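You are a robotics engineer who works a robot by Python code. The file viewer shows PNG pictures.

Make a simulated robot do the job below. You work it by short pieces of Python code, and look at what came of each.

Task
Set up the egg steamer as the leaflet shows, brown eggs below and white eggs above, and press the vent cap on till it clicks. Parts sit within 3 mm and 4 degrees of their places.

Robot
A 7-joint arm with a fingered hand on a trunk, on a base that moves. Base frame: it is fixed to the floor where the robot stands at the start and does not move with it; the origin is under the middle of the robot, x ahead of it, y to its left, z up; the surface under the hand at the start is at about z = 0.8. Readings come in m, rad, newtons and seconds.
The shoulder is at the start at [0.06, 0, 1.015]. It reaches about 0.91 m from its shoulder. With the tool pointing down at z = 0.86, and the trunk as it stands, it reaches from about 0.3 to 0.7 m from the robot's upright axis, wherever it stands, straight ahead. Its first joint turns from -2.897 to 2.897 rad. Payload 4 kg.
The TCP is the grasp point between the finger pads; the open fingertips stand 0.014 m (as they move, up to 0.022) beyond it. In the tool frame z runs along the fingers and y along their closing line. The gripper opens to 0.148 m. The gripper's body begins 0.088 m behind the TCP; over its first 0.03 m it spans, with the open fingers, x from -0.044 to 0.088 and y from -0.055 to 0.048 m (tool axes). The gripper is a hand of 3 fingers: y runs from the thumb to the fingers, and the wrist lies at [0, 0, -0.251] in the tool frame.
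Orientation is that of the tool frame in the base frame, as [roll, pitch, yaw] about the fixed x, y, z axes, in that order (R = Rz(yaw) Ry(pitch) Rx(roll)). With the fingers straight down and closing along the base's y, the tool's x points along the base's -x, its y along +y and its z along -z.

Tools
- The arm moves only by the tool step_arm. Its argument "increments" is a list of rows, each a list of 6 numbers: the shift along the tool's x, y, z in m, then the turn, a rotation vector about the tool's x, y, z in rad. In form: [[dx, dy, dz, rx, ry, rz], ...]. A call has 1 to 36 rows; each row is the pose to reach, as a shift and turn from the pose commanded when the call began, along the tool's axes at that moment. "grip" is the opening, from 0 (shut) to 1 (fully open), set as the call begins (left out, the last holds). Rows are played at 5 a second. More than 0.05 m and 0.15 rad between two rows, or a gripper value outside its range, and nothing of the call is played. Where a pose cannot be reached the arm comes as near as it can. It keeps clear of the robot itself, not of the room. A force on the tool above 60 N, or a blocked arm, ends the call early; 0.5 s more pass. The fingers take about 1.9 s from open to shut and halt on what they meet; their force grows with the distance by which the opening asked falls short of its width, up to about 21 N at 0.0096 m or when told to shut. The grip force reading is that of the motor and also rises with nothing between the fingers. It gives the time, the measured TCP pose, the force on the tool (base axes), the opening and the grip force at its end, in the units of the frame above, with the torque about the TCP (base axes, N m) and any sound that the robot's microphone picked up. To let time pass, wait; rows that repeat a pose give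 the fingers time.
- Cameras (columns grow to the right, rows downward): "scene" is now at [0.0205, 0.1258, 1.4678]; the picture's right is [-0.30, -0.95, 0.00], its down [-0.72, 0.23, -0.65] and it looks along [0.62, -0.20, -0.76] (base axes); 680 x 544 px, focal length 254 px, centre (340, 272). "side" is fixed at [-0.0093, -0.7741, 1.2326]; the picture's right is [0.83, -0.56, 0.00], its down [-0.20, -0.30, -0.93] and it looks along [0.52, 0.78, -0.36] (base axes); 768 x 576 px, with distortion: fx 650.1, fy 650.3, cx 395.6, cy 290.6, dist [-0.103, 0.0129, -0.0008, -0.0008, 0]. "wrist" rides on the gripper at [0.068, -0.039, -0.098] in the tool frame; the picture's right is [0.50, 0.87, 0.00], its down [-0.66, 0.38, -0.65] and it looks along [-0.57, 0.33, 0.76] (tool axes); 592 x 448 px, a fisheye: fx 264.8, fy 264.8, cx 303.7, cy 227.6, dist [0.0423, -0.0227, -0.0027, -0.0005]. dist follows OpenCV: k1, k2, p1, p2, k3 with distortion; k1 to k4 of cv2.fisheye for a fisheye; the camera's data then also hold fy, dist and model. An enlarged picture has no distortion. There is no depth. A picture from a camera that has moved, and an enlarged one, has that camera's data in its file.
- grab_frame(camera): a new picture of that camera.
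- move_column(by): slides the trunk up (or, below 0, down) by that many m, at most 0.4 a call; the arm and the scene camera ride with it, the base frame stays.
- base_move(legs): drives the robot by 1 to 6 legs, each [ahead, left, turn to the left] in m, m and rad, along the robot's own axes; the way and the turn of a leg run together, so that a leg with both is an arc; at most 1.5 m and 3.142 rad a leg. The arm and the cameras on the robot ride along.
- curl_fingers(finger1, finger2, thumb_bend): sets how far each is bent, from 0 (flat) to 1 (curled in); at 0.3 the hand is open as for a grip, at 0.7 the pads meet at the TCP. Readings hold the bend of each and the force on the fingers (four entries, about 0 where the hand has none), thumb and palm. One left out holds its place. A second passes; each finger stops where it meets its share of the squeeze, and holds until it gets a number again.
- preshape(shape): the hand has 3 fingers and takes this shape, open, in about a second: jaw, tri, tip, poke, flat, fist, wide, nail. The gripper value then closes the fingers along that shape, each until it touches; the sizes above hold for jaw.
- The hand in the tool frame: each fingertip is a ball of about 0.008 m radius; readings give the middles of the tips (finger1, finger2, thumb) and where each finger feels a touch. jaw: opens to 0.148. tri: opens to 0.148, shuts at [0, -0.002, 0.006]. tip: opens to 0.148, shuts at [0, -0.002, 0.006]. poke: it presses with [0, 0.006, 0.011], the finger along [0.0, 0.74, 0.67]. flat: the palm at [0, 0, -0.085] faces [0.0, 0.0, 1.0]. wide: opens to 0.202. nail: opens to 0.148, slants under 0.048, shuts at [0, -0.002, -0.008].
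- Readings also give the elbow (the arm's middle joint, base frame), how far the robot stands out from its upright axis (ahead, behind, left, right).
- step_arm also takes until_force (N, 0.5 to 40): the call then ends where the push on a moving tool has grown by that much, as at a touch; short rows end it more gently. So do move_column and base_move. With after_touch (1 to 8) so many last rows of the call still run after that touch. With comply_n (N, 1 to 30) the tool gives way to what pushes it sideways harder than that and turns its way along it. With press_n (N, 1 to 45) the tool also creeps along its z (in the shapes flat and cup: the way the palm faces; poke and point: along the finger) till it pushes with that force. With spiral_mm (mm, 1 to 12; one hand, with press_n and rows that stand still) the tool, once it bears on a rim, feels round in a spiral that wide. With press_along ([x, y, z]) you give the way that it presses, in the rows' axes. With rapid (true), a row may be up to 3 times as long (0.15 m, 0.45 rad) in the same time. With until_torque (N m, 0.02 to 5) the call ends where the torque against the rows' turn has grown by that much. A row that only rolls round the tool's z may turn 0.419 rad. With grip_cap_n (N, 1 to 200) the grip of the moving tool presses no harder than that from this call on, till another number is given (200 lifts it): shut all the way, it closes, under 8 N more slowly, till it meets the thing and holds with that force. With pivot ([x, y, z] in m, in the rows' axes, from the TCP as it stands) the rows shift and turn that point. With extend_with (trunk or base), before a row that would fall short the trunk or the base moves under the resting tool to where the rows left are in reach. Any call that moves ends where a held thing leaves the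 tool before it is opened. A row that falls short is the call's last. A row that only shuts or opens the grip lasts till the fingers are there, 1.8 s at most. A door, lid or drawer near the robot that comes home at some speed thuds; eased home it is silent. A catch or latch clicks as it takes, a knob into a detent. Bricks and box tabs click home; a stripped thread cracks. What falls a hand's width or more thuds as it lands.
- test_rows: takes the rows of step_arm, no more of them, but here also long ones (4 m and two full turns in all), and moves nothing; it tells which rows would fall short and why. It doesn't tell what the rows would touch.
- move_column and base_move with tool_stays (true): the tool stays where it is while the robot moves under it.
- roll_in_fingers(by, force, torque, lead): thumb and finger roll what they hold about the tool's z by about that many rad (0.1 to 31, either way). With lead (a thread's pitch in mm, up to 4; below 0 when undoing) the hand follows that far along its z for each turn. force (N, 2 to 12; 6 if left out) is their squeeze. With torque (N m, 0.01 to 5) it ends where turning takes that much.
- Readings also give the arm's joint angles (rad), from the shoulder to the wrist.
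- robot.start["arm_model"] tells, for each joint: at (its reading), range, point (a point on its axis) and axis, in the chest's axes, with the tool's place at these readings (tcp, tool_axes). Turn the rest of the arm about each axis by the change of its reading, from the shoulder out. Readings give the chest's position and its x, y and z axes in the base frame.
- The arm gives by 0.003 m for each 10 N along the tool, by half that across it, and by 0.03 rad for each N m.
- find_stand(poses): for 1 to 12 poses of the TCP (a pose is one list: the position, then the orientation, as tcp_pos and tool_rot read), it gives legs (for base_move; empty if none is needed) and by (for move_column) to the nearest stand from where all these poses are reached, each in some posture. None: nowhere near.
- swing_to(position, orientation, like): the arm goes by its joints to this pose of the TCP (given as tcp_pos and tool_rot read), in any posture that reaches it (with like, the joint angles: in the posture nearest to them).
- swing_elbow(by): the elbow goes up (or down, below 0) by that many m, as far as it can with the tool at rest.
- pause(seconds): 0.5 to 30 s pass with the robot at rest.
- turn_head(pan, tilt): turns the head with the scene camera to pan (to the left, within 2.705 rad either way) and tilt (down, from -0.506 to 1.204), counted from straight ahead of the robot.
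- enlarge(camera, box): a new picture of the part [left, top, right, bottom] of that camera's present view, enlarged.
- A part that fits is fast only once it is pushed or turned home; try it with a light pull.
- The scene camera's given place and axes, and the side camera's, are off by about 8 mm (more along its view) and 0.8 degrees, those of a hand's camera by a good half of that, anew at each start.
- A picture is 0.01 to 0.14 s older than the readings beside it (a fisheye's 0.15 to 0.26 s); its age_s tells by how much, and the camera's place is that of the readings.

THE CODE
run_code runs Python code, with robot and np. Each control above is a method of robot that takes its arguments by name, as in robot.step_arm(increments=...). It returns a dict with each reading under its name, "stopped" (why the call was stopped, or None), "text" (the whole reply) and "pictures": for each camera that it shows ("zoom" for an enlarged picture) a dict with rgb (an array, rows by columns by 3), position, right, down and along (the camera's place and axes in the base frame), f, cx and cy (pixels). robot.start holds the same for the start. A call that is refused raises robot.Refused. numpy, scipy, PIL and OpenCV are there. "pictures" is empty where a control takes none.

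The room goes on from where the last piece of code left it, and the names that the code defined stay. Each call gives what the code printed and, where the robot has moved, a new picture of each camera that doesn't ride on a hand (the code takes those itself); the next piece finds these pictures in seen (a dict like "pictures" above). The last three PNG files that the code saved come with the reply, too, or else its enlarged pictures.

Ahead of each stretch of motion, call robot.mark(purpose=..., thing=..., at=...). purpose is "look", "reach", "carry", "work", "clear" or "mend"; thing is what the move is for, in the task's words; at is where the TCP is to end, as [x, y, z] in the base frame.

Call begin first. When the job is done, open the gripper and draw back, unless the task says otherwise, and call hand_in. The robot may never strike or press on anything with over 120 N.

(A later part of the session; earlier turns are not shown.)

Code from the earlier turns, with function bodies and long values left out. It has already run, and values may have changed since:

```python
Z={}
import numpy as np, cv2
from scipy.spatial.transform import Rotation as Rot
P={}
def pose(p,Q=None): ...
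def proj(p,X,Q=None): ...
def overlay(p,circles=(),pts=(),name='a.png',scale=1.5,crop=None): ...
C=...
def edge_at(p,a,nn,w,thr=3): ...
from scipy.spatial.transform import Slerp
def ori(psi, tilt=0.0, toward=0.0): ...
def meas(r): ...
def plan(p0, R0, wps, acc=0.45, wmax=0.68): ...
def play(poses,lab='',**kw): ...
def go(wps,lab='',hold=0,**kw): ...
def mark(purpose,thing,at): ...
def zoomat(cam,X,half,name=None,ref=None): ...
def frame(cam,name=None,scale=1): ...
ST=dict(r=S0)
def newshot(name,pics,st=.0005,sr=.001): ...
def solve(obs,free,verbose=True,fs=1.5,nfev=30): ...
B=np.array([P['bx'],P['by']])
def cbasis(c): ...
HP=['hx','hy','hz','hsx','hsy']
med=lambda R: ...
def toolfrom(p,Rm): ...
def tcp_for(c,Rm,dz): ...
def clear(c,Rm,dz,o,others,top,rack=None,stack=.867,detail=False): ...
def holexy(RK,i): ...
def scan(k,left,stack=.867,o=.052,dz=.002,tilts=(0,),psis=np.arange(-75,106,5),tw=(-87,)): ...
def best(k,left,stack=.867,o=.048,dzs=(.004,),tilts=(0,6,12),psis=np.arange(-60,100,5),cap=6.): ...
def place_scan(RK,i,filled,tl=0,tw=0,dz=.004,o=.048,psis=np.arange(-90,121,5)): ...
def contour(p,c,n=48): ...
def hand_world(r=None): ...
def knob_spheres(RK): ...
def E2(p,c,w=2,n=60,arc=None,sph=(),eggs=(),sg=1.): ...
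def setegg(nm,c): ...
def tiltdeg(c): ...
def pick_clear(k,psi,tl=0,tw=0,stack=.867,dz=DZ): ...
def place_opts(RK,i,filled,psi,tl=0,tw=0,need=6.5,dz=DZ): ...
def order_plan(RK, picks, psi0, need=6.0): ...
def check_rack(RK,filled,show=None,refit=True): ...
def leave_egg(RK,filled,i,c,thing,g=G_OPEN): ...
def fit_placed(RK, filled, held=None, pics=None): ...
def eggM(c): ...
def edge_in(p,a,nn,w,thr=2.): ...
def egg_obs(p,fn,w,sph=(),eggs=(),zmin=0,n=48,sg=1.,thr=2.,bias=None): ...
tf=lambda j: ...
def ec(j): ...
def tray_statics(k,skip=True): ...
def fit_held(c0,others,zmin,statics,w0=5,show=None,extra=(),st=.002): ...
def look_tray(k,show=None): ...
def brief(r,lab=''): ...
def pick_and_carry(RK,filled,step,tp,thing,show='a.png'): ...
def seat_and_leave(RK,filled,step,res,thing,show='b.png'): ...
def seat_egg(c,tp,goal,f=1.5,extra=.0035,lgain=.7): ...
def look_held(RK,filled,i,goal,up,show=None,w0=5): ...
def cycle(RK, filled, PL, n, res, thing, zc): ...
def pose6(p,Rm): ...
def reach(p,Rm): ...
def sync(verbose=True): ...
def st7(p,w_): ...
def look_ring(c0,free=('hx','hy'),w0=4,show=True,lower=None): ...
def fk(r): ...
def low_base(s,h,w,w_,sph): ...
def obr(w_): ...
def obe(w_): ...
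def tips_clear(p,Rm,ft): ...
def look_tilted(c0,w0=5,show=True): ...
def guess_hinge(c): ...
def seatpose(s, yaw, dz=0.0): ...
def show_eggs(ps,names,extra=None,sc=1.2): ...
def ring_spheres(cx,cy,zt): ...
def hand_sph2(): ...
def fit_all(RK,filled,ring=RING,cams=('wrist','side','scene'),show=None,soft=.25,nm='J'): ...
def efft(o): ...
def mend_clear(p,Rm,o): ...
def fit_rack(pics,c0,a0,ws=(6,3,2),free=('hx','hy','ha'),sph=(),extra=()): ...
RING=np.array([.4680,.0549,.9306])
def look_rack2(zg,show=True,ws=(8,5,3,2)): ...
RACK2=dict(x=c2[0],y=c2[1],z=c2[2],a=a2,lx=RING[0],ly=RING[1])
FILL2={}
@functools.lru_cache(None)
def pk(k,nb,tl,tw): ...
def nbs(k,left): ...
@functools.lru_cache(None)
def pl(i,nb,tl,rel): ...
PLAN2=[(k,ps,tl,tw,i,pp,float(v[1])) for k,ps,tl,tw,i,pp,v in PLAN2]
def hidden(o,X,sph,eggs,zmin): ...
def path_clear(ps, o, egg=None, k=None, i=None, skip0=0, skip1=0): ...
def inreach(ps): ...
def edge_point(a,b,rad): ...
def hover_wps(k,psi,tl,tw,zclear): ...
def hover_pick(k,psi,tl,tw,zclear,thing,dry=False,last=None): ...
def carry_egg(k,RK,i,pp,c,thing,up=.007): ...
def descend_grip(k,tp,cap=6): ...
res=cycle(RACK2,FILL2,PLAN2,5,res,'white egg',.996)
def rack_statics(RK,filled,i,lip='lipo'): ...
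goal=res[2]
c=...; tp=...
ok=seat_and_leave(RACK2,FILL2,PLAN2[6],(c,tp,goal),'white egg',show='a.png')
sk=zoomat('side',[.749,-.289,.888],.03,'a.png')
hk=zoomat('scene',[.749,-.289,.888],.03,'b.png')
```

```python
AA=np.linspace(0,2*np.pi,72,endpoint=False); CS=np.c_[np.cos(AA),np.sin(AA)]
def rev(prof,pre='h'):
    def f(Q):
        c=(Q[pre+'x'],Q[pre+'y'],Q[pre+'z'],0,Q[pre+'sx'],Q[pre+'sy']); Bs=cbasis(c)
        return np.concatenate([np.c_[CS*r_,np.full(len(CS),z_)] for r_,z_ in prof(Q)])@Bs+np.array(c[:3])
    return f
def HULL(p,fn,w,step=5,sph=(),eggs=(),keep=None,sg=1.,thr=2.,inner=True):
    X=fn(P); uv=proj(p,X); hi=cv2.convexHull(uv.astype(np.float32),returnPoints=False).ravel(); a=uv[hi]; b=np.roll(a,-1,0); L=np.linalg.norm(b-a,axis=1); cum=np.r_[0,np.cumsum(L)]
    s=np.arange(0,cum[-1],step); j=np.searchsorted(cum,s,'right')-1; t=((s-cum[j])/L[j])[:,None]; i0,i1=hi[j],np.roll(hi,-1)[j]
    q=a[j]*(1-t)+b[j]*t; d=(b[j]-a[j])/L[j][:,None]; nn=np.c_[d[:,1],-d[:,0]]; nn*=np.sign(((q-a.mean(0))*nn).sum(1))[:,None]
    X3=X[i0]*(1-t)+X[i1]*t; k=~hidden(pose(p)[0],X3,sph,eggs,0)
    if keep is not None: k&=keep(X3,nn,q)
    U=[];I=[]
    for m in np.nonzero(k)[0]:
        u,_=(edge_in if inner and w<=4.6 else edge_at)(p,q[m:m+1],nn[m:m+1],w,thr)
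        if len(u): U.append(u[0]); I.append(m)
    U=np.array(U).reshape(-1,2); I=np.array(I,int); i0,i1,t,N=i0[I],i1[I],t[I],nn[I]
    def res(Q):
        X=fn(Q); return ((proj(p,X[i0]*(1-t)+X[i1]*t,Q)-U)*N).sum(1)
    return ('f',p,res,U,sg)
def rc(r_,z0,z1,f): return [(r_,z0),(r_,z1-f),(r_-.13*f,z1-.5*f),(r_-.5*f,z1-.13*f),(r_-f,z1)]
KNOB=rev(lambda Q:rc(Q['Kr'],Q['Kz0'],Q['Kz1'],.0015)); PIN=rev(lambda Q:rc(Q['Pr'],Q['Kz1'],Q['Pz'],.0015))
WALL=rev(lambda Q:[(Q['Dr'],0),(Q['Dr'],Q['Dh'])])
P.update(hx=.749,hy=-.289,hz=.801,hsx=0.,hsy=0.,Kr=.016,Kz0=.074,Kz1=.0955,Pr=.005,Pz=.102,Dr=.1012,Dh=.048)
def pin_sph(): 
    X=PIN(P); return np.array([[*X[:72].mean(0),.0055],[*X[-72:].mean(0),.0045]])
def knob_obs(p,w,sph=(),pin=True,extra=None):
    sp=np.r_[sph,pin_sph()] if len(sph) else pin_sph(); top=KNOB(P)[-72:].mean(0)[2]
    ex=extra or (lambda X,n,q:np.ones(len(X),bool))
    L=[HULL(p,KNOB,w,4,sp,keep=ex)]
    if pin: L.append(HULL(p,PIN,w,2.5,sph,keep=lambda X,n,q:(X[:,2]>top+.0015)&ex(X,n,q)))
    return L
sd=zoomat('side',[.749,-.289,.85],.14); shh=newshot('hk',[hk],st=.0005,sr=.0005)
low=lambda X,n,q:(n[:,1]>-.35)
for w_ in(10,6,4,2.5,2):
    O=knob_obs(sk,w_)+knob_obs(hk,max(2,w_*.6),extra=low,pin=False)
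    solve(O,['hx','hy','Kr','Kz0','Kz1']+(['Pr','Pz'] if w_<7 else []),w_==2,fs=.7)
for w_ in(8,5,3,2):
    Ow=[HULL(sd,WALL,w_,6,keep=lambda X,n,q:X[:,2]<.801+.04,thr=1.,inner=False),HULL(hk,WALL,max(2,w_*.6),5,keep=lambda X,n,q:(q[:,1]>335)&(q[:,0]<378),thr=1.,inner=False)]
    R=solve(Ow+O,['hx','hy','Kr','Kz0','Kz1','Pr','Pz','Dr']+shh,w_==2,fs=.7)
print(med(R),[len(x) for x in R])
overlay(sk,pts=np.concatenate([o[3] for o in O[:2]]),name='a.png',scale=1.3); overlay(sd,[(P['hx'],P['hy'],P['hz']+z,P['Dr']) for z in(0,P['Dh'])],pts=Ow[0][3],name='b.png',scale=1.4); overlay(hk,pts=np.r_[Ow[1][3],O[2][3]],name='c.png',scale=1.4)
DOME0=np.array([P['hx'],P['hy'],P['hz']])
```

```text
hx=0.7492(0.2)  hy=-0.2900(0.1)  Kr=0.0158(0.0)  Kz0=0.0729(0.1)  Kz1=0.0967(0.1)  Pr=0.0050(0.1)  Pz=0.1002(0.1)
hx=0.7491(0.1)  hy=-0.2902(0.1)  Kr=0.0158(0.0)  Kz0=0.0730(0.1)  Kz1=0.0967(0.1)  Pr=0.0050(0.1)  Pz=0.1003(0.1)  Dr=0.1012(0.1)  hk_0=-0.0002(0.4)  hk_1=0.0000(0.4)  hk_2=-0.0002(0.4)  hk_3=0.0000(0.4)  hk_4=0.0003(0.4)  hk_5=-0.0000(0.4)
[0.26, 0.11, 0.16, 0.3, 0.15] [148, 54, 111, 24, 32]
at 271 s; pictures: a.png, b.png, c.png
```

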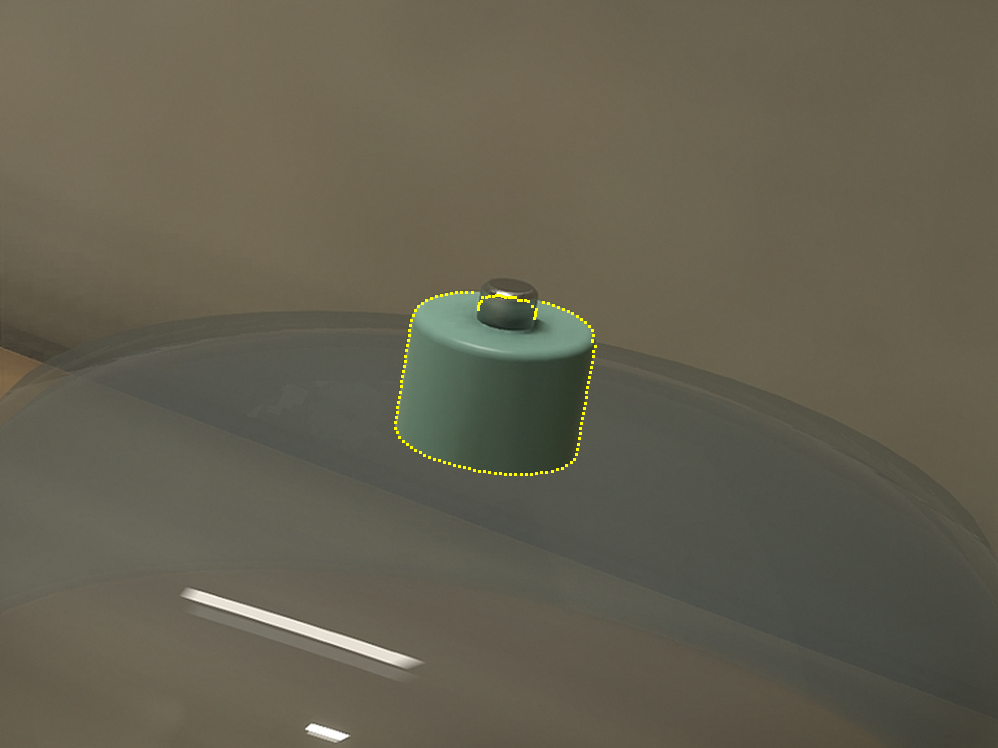

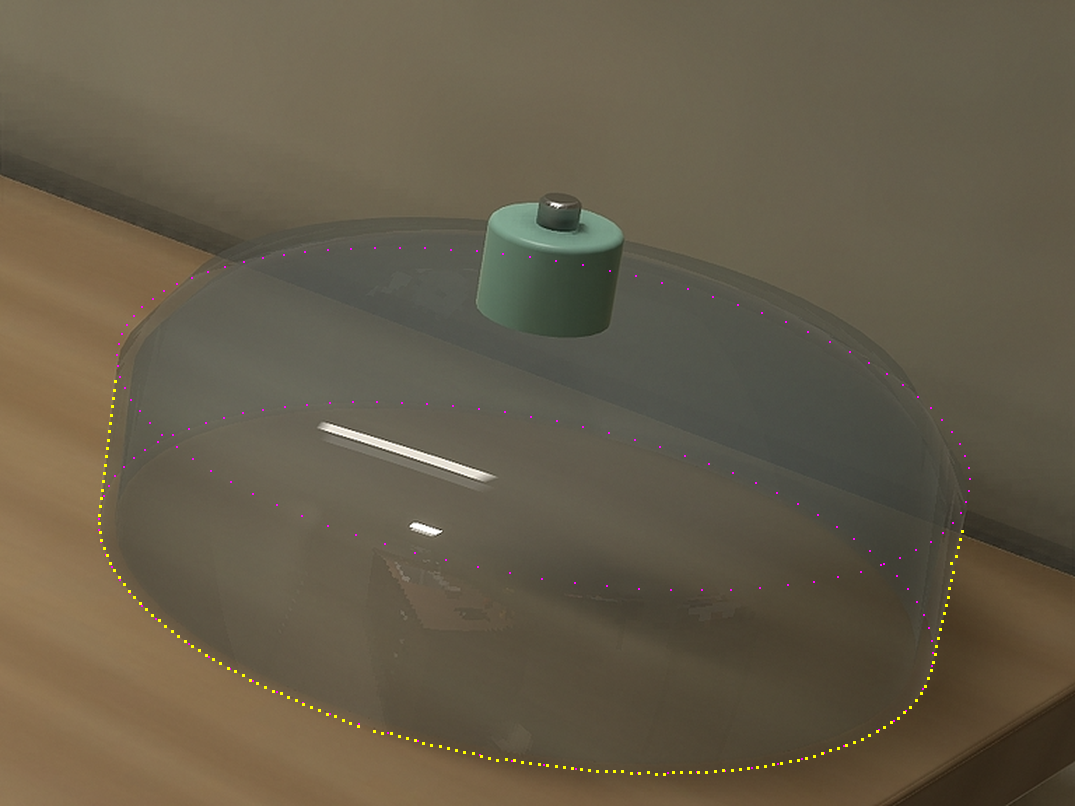

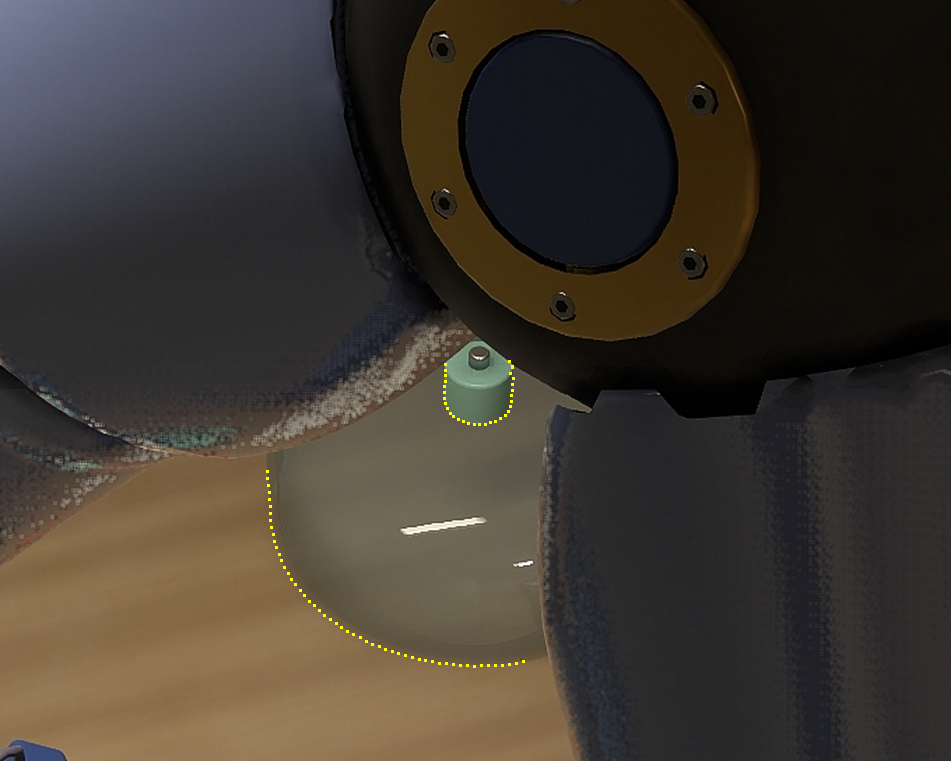

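```python
P['Pz']=.1035; P['Dh']=.044
for w_ in(3,2): solve(knob_obs(sk,w_)[1:],['Pr','Pz'],w_==2,fs=.7)
tp=fit_all(RACK2,FILL2,nm='W')
Rm=ori(28,0,0); G=np.array([DOME0[0]+.0006,DOME0[1],.8925]); p0=ST['p'].copy(); hv=G+[0,0,.040]
m=edge_point(p0,hv,.16); f=np.linalg.norm(m-p0[:2])/np.linalg.norm(hv[:2]-p0[:2]); Rmid=Slerp([0,1],Rot.from_matrix([ST['R'],Rm]))(f).as_matrix()
wps=[([p0[0],p0[1],1.012],ST['R'],.12,.014),([*m,1.005],Rmid,.22,.05),([hv[0],hv[1],.965],Rm,.22,.025),(hv,Rm,.1,0)]
ps=plan(ST['p'],ST['R'],wps); print(len(ps),path_clear(ps,.046,i=2),inreach(ps))
ps2=plan(hv,Rm,[(G,Rm,.1,0),(G+[0,0,.05],Rm,.1,.03),([.66,-.19,1.085],Rm,.2,.05),([.468,.055,1.09],Rm,.2,0)]); print(inreach(ps2))
```

```text
Pr=0.0049(0.1)  Pz=0.1039(0.1)
  hole 4 off mm [0.2 0.  0.3] lean [0.7 0.1] = 0.7 [54, 23, 81] [0.1, 0.82, 0.15]
  hole 5 off mm [0.2 0.1 0.3] lean [1.3 0.8] = 1.5 [49, 0, 63] [0.11, 0.08]
  hole 6 off mm [0.  0.1 0.3] lean [-0.6  0.5] = 0.7 [20, 11, 41] [0.09, 0.08, 0.15]
  hole 3 off mm [0.1 0.1 0.4] lean [-0.1  0.5] = 0.5 [54, 19, 89] [0.1, 0.12, 0.25]
  hole 0 off mm [ 0.1  0.1 -0.2] lean [0.2 0.8] = 0.8 [19, 28, 15] [0.07, 0.19, 0.19]
  hole 1 off mm [ 0.2 -0.   0.1] lean [ 0.6 -0.2] = 0.6 [8, 18, 54] [0.06, 0.16, 0.22]
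  hole 2 off mm [0.1 0.  0.3] lean [-0.3  0. ] = 0.3 [28, 19, 46] [0.11, 0.15, 0.24]
  common [0.11 0.   0.32] hand [0.4076 0.0367 0.9543] cmd [0.4081 0.0364 0.9538]
17 {'wall': 387.8, 'leaf': 188.2, 'knob': 4.8, 'steamer': 11.9, 'placed': 5.7} True
True
at 271 s; pictures: scene, side, 1342_zoom.png, 1343_zoom.png, 1344_zoom.png
```

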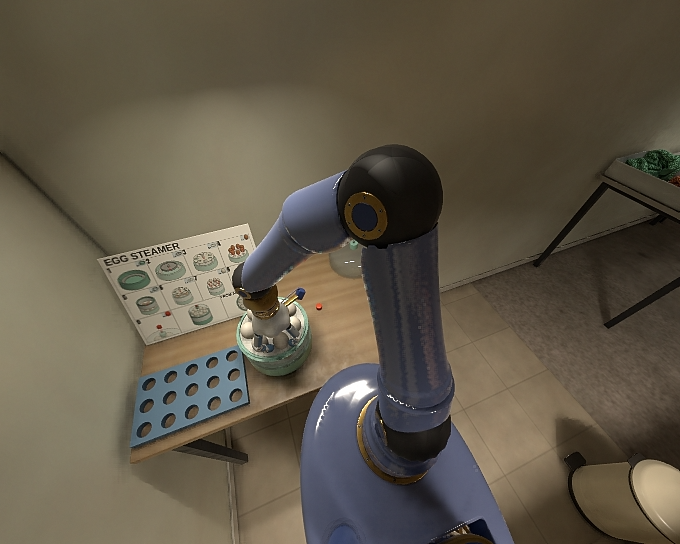

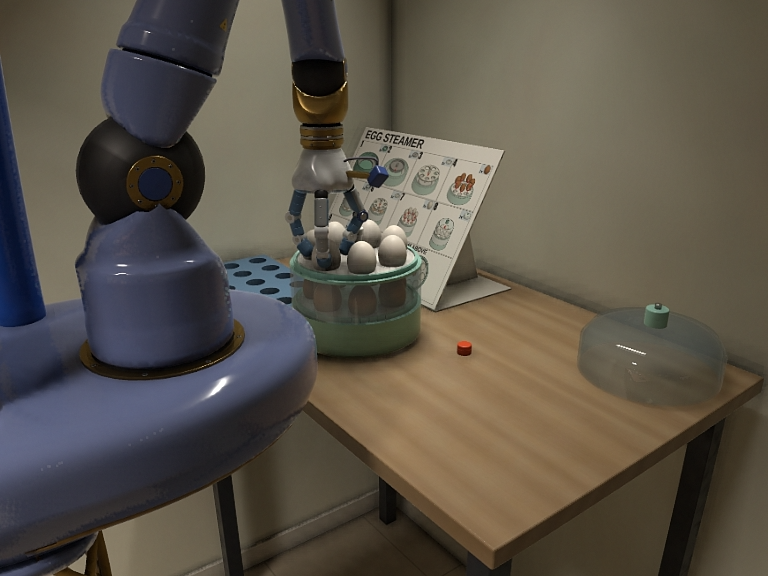

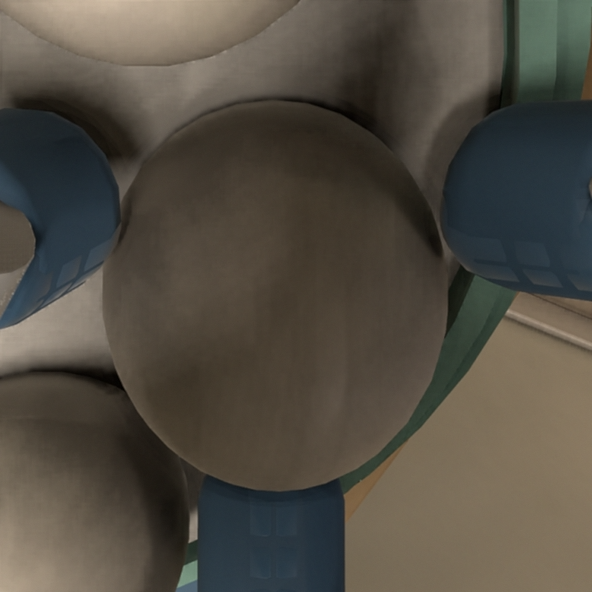

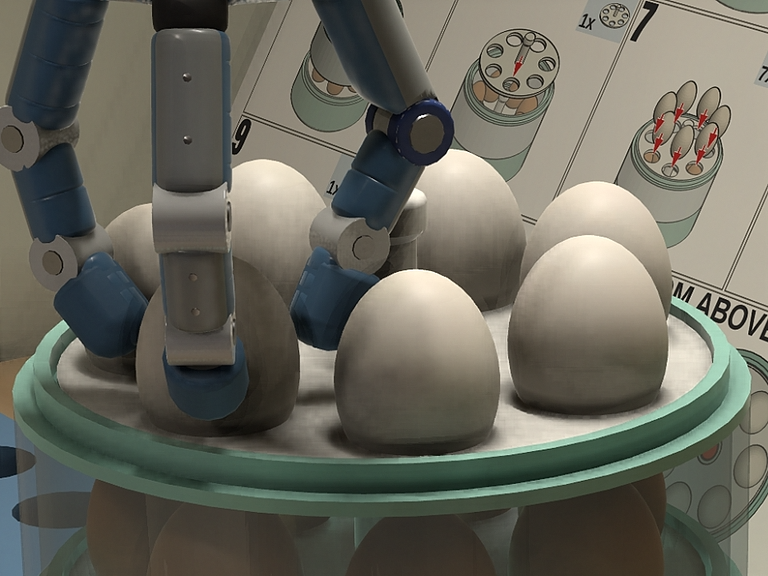

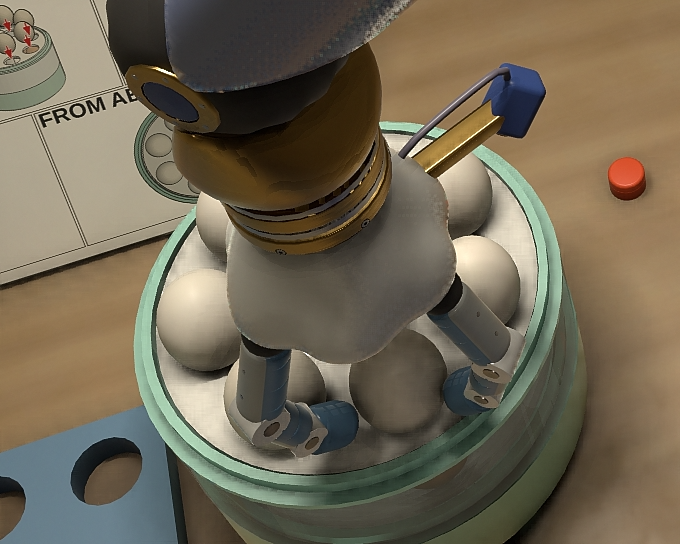

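```python
wps[0]=([p0[0],p0[1],1.02],ST['R'],.12,.016); wps[1]=([*m,1.01],Rmid,.22,.05)
mark('reach','dome',G)
r=go(wps,'over dome',hold=2)
def look_dome(c0,free,ws=(6,4,2.5,2),keepw=None,show=True,wall=True,zmax=.04):
    sph=hand_sph2(); top=np.array(c0[:3])+[0,0,.085]
    w=frame('wrist'); wz=zoomat('wrist',top,.035,ref=w); sk=zoomat('side',top,.03); sd=zoomat('side',np.array(c0[:3])+[0,0,.035],.135); h=zoomat('scene',np.array(c0[:3])+[0,0,.04],.14)
    Z.update(wl=w,wlz=wz,sk=sk,sd=sd,hl=h); sh=newshot('wl',[w,wz],st=.003,sr=.001); P.update(zip(HP,map(float,list(c0)+[0,0])))
    for w_ in ws:
        O=knob_obs(sk,w_,sph)+([HULL(sd,WALL,w_,6,sph,keep=lambda X,n,q:X[:,2]<P['hz']+zmax,thr=1.,inner=False)] if wall else [])
        R=solve(O,list(free),False,fs=.7)
    for w_ in(30,15,6,4): Ow=[HULL(wz,KNOB,w_,8,sph,inner=False)]; Rw=solve(Ow,sh[:3],False,fs=1.5)
    tp=toolfrom(w,meas(ST['r'])[1]); c=np.array([P[k] for k in HP]); print('  dome',c[:3],np.round(np.degrees(c[3:]),2),med(R),med(Rw),'hand',tp,'cmd',ST['p'])
    if show: overlay(sd,pts=O[-1][3] if wall else [],name='a.png',scale=1.3); overlay(wz,pts=Ow[0][3],name='b.png',scale=1)
    return c,tp
cd,tp=look_dome(DOME0,('hx','hy'))
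F2={j:v.copy() for j,v in FILL2.items()}; fit_all(RACK2,F2,cams=('side','scene'),nm='K');
h=zoomat('scene',[*RING[:2],.93],.13,'c.png')
```

```text
over dome t=274.5 fk [ 0.7485 -0.2894  0.934 ] F [0.41, 0.21, -0.33] open 0.0448 gf 0.0 ff [0.0, 0.1, 0.1] stop  
  dome [ 0.7492 -0.2902  0.801 ] [0. 0.] [0.19, 0.13, 0.26] [0.31] hand [ 0.747  -0.2889  0.9343] cmd [ 0.7497 -0.2902  0.9325]
  hole 4 off mm [ 0.1 -0.1  0.4] lean [ 0.6 -0.1] = 0.6 [54, 42] [0.1, 0.21]
  hole 5 off mm [0.1 0.  0.3] lean [1.2 0.4] = 1.2 [48, 41] [0.1, 0.1]
  hole 6 off mm [-0.1 -0.   0.3] lean [-0.5  0.3] = 0.6 [30, 41] [0.09, 0.08]
  hole 3 off mm [0.  0.  0.4] lean [0.2 0.6] = 0.6 [54, 43] [0.1, 0.09]
  hole 0 off mm [ 0.1  0.  -0.3] lean [0.6 0.8] = 1.0 [37, 40] [0.07, 0.12]
  hole 1 off mm [ 0.1 -0.1  0.1] lean [ 0.8 -0.2] = 0.8 [41, 43] [0.1, 0.09]
  hole 2 off mm [ 0.  -0.   0.4] lean [0.2 0. ] = 0.2 [54, 45] [0.08, 0.11]
  common [-0.01 -0.05  0.35] hand [ 0.749  -0.29    0.9349] cmd [ 0.7497 -0.2902  0.9325]
at 274 s; pictures: scene, side, a.png, b.png, c.png
```

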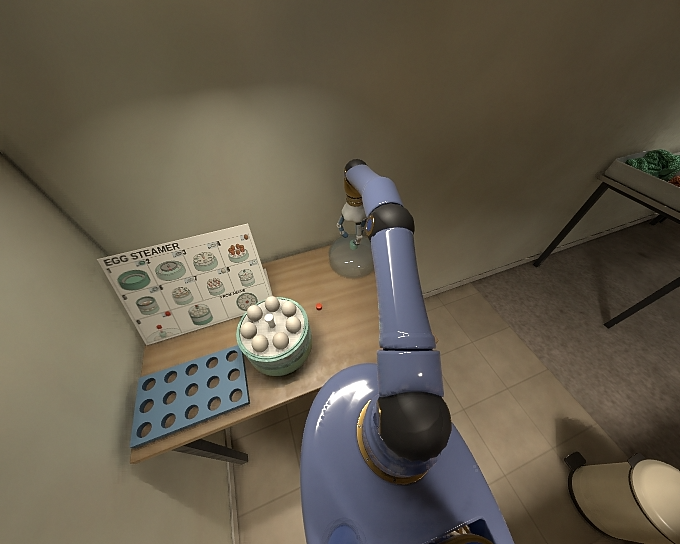

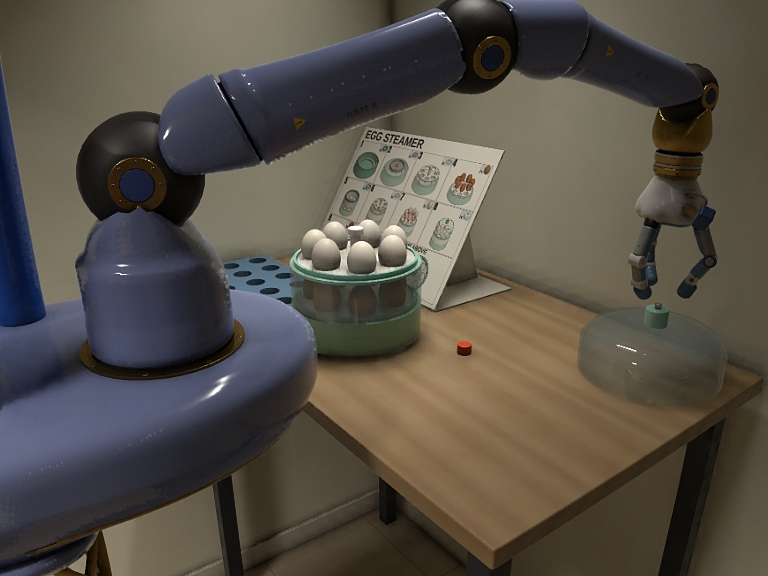

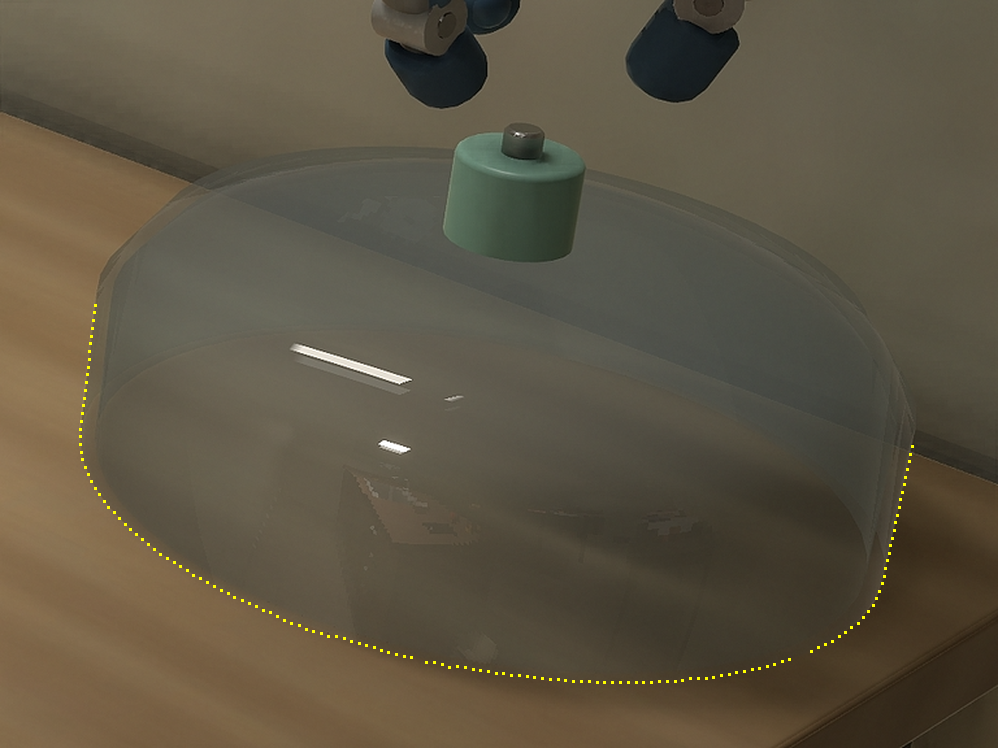

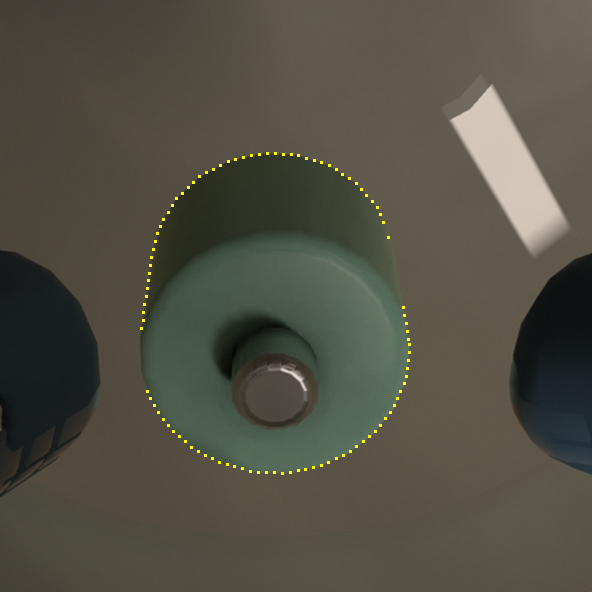

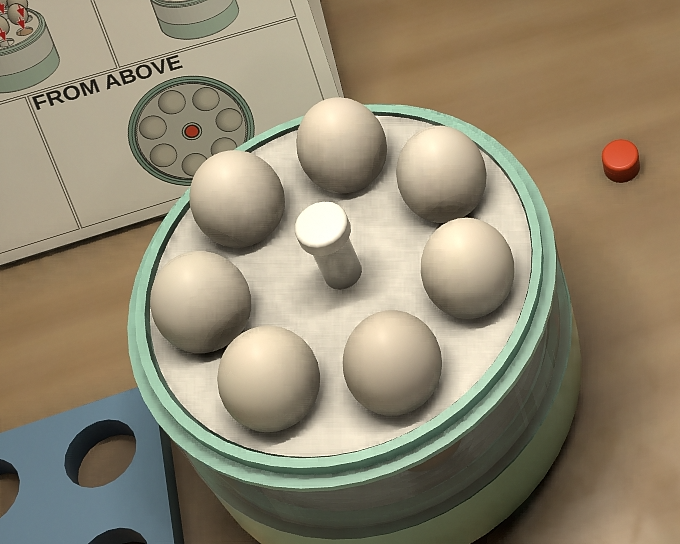

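```python
def ring_now(sph=(),show=None,dome=False):
    s=zoomat('side',[*B,.90],.125); h=zoomat('scene',[*B,.91],.13); shh=newshot('hl',[h],st=.0004,sr=.0004); P.update(hx=RING[0],hy=RING[1],hz=RING[2],hsx=0.,hsy=0.)
    eg=[v[:3] for v in FILL2.values()]
    for w_ in(3,2): R=solve([E2(p,C[n],w_,90,sph=sph,eggs=eg) for p in(s,h) for n in('Hlo','Hli')]+[E2(s,C['Hso'],w_,90,[(-80,80)],sph=sph)],['hx','hy','hz']+shh,False,fs=.6)
    c=np.array([P['hx'],P['hy'],P['hz']]); print('  ring',c,med(R))
    if show: overlay(s,[C['Hlo'](P),C['Hso'](P),C['sho'](P)],name=show,scale=1.4)
    return c
ring_now(show='c.png')
G=np.array([.7492+.0014,-.2902-.0004,.8915])
r=go([(G,Rm,.07,0)],'down',hold=1)
cd,tp=look_dome(DOME0,('hx','hy'),show=False)
if not r['stopped'] and max(r['finger forces'])<.6 and np.linalg.norm((tp-cd)[:2])<.003:
    r=play([(G,Rm)],'grip',grip=0.,grip_cap_n=18)
    print([l for l in r['text'].split('\n') if l.startswith(('touch','fingertips','wrist_'))])
    cd,tp=look_dome(DOME0,HP)
```

```text
ring [0.4681 0.0547 0.9307] [0.1, 0.08, 0.16, 0.2, 0.1]
down t=275.6 fk [ 0.7501 -0.2903  0.8929] F [0.1, 0.0, -0.4] open 0.0448 gf 0.1 ff [0.1, 0.0, 0.1] stop  
  dome [ 0.7492 -0.2902  0.801 ] [0. 0.] [0.17, 0.12, 0.24] [0.31] hand [ 0.7484 -0.2889  0.895 ] cmd [ 0.7506 -0.2906  0.8915]
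Traceback (most recent call last):
  File "code132", line 12, in <module>
    if not r['stopped'] and max(r['finger forces'])<.6 and np.linalg.norm((tp-cd)[:2])<.003:
                                                                           ~~^~~
ValueError: operands could not be broadcast together with shapes (3,) (5,)
at 276 s; pictures: scene, side, c.png
```

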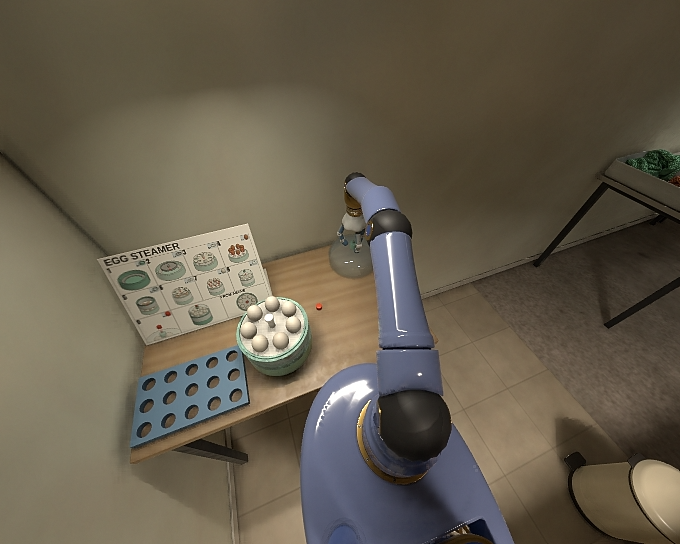

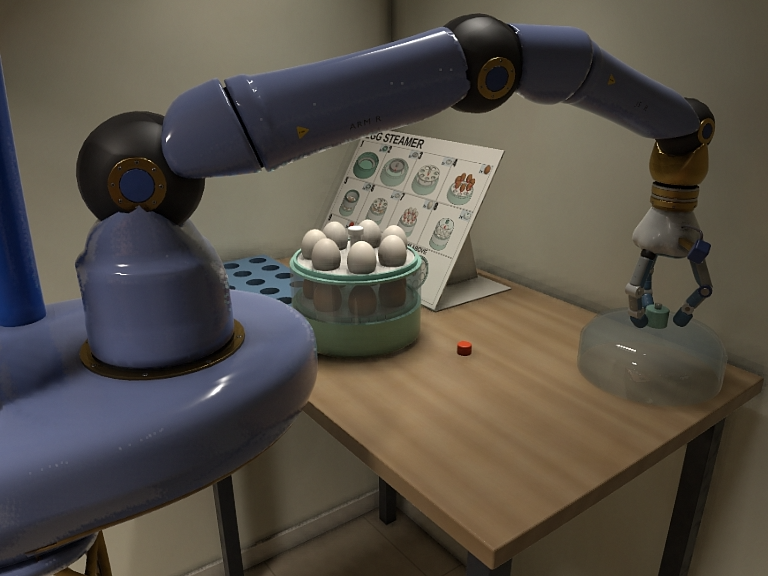

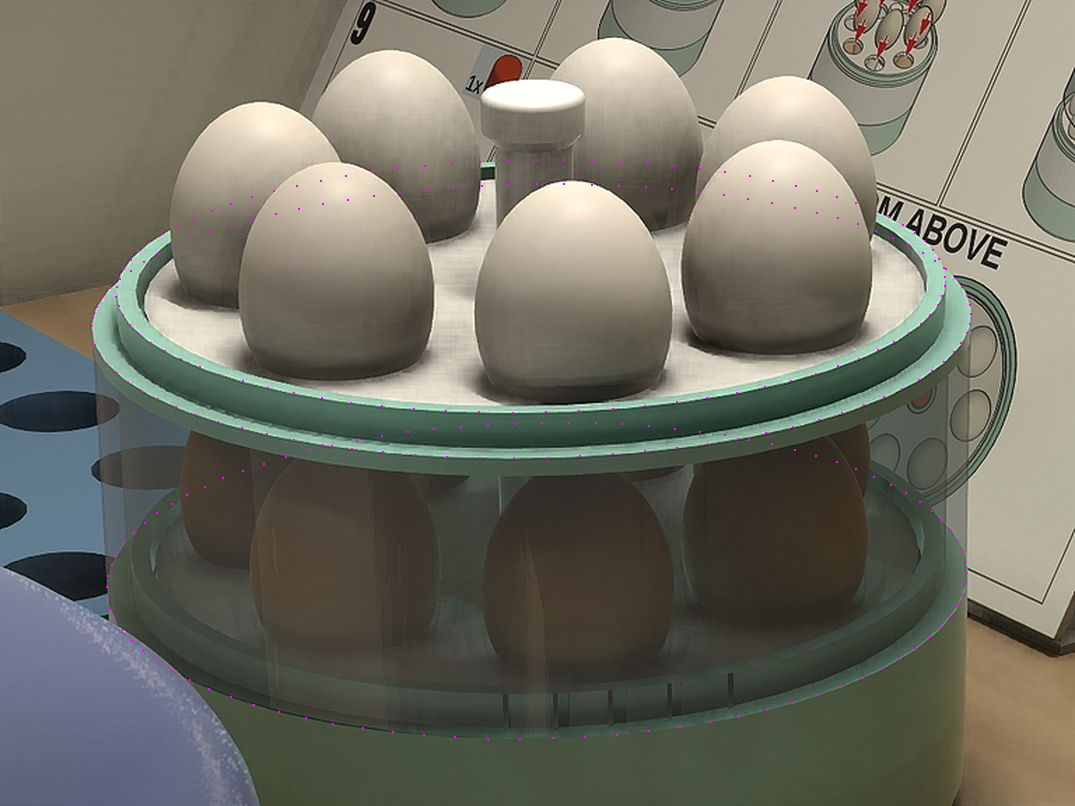

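```python
G=ST['p']+[.0006,-.0010,-.0012]
r=play([(G,Rm),(G,Rm)],'grip',grip=0.,grip_cap_n=18)
print([l for l in r['text'].split('\n') if l.startswith(('touch','fingertips','wrist_'))])
cd,tp=look_dome(DOME0,HP)
```

```text
grip t=276.4 fk [ 0.751  -0.2912  0.8915] F [0.4, -0.3, 1.3] open 0.0256 gf 4.0 ff [1.3, 1.0, 1.9] stop  
['wrist_force: [0.4, -0.3, 1.3]', 'wrist_torque: [-0.02, -0.03, 0.04]', 'fingertips: [[0.019, 0.0116, 0.0068], [-0.0214, 0.012, 0.0055], [0.0001, -0.021, 0.007]]', 'touch: [[0.0134, 0.0077, 0.0064], [-0.0149, 0.0094, 0.0062], [-0.0006, -0.015, 0.0078]]']
  dome [ 0.7493 -0.2902  0.8009] [-0.02 -0.07] [0.11, 0.19, 0.22] [0.3] hand [ 0.7489 -0.291   0.8917] cmd [ 0.7512 -0.2916  0.8903]
at 276 s; pictures: scene, side, a.png, b.png
```

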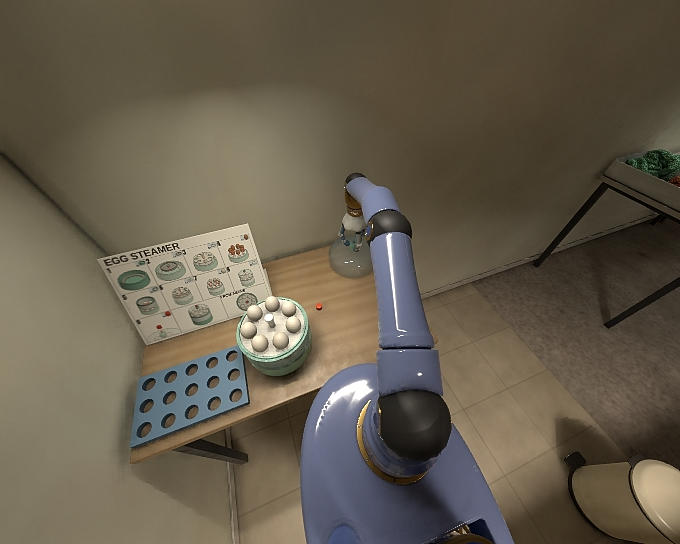

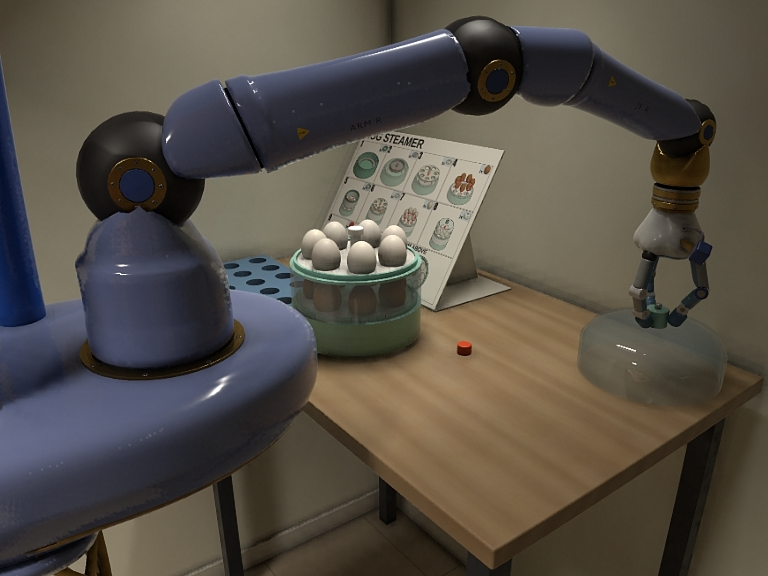

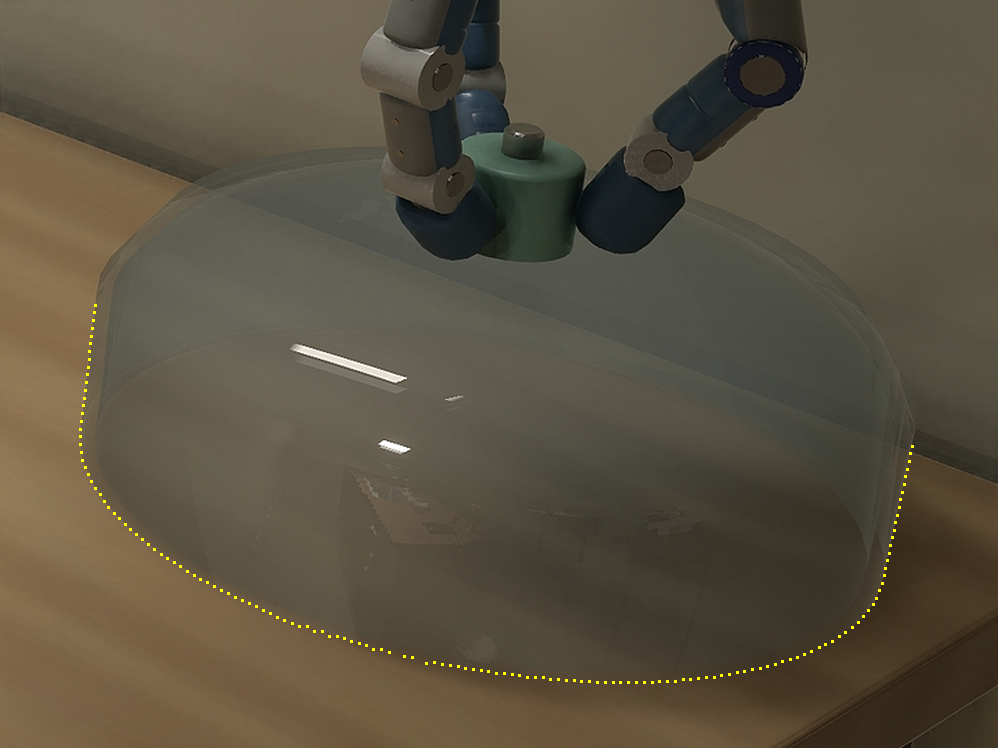

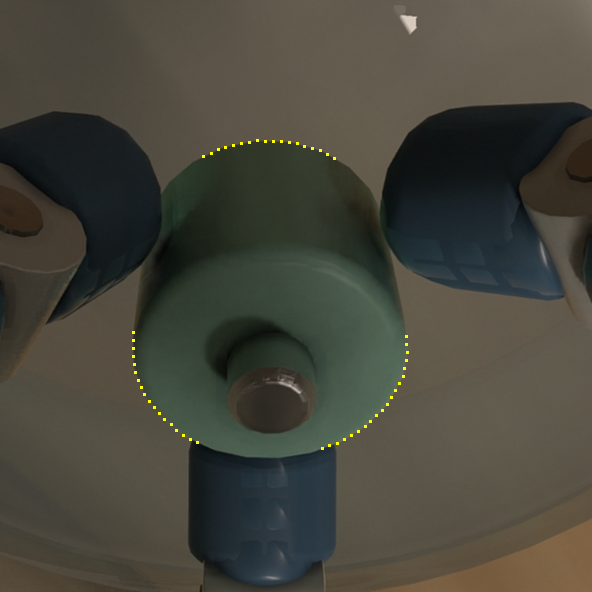

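```python
r=play([(ST['p'],Rm)]*3,'grip builds')
print([l for l in r['text'].split('\n') if l.startswith(('touch','fingertips','wrist_'))])
cd,tp=look_dome(DOME0,HP)
```

```text
grip builds t=278.0 fk [ 0.7507 -0.2907  0.8919] F [0.01, 0.08, -0.05] open 0.0266 gf 18.2 ff [16.5, 16.4, 16.9] stop  
['wrist_force: [0.0, 0.6, 0.0]', 'wrist_torque: [-0.03, -0.01, -0.01]', 'fingertips: [[0.0179, 0.0116, 0.0063], [-0.0179, 0.0115, 0.0047], [-0.0006, -0.019, 0.005]]', 'touch: [[0.0137, 0.0084, 0.0056], [-0.0146, 0.009, 0.0049], [-0.0004, -0.0142, 0.0055]]']
  dome [ 0.7486 -0.29    0.8024] [ 0.15 -0.28] [0.12, 0.23, 0.18] [0.32] hand [ 0.7481 -0.2909  0.8924] cmd [ 0.7512 -0.2916  0.8903]
at 278 s; pictures: scene, side, a.png, b.png
```

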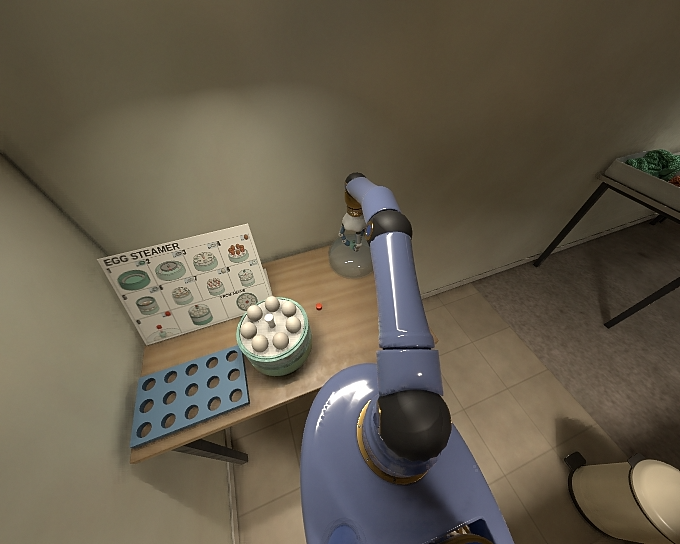

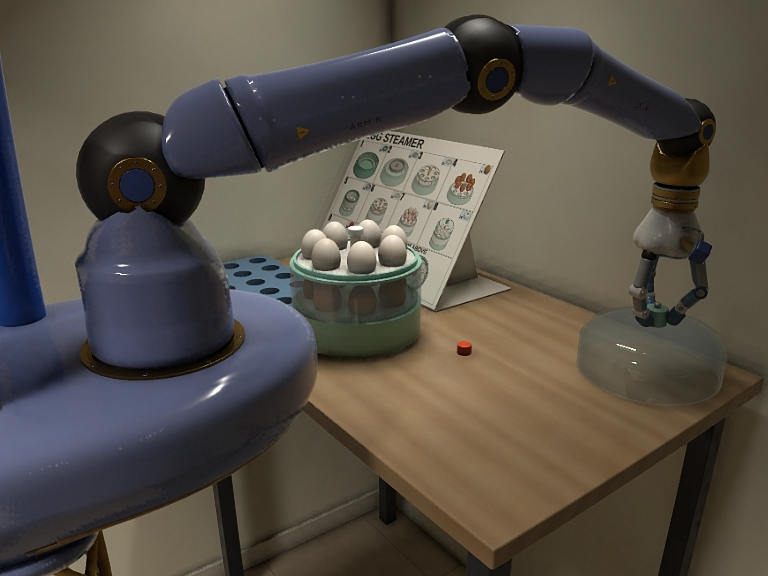

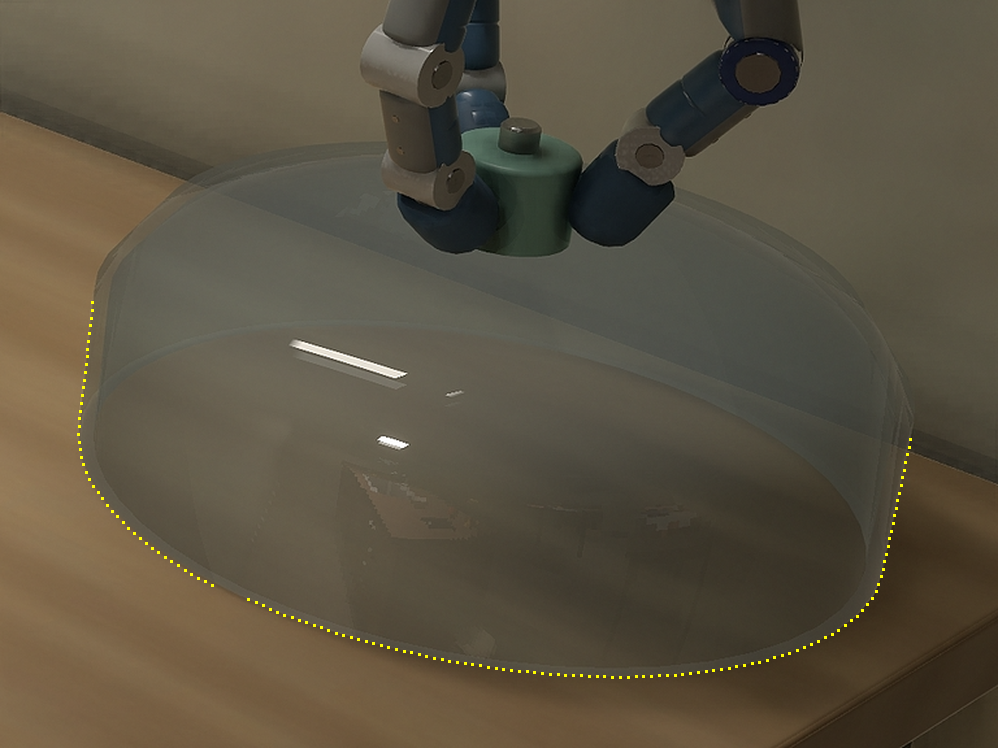

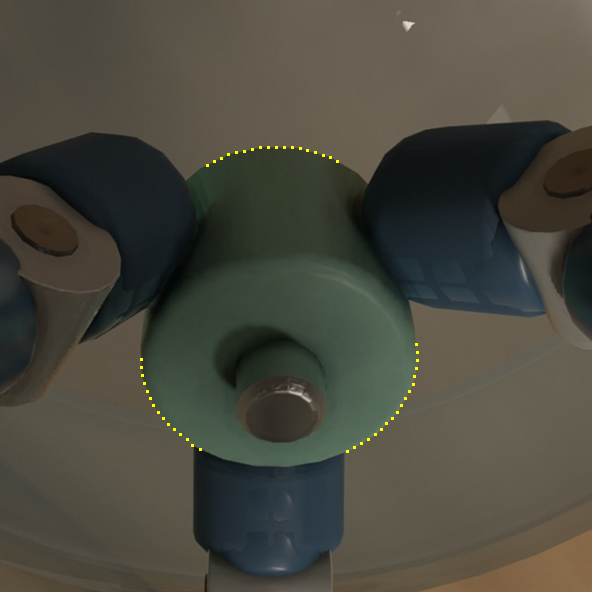

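```python
RING=np.array([.4681,.0548,.9307]); p0=ST['p'].copy()
T=np.array([RING[0]+.0002,RING[1]-.0009,1.0285]); mark('carry','dome',[T[0],T[1],1.0127])
wps=[([p0[0]-.003,p0[1]+.002,.945],Rm,.09,.03),([.635,-.15,1.092],Rm,.16,.05),([T[0],T[1],1.092],Rm,.16,.014),(T,Rm,.07,0)]
ps=plan(ST['p'],ST['R'],wps); print(len(ps),inreach(ps),[(round(np.linalg.norm(p[0][:2]-RING[:2]),3),round(p[0][2]-.09,3)) for p in ps])
if inreach(ps):
    r=go(wps,'carry dome',hold=2)
    s=zoomat('side',[*RING[:2],.97],.135,'a.png'); h=zoomat('scene',[*RING[:2],.96],.14,'b.png'); w=frame('wrist','c.png',1.7)
```

```text
24 True [(np.float64(0.447), np.float64(0.809)), (np.float64(0.446), np.float64(0.827)), (np.float64(0.442), np.float64(0.845)), (np.float64(0.432), np.float64(0.862)), (np.float64(0.409), np.float64(0.883)), (np.float64(0.385), np.float64(0.904)), (np.float64(0.36), np.float64(0.924)), (np.float64(0.335), np.float64(0.944)), (np.float64(0.311), np.float64(0.964)), (np.float64(0.285), np.float64(0.983)), (np.float64(0.256), np.float64(0.996)), (np.float64(0.225), np.float64(1.002)), (np.float64(0.193), np.float64(1.002)), (np.float64(0.161), np.float64(1.002)), (np.float64(0.129), np.float64(1.002)), (np.float64(0.098), np.float64(1.002)), (np.float64(0.066), np.float64(1.002)), (np.float64(0.034), np.float64(1.002)), (np.float64(0.007), np.float64(1.001)), (np.float64(0.001), np.float64(0.989)), (np.float64(0.001), np.float64(0.975)), (np.float64(0.001), np.float64(0.961)), (np.float64(0.001), np.float64(0.947)), (np.float64(0.001), np.float64(0.938))]
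carry dome t=283.3 fk [0.467  0.0544 1.0294] F [-0.09, -0.08, -2.26] open 0.0265 gf 18.1 ff [16.6, 15.9, 17.3] stop
at 283 s; pictures: scene, side, a.png, b.png, c.png
```

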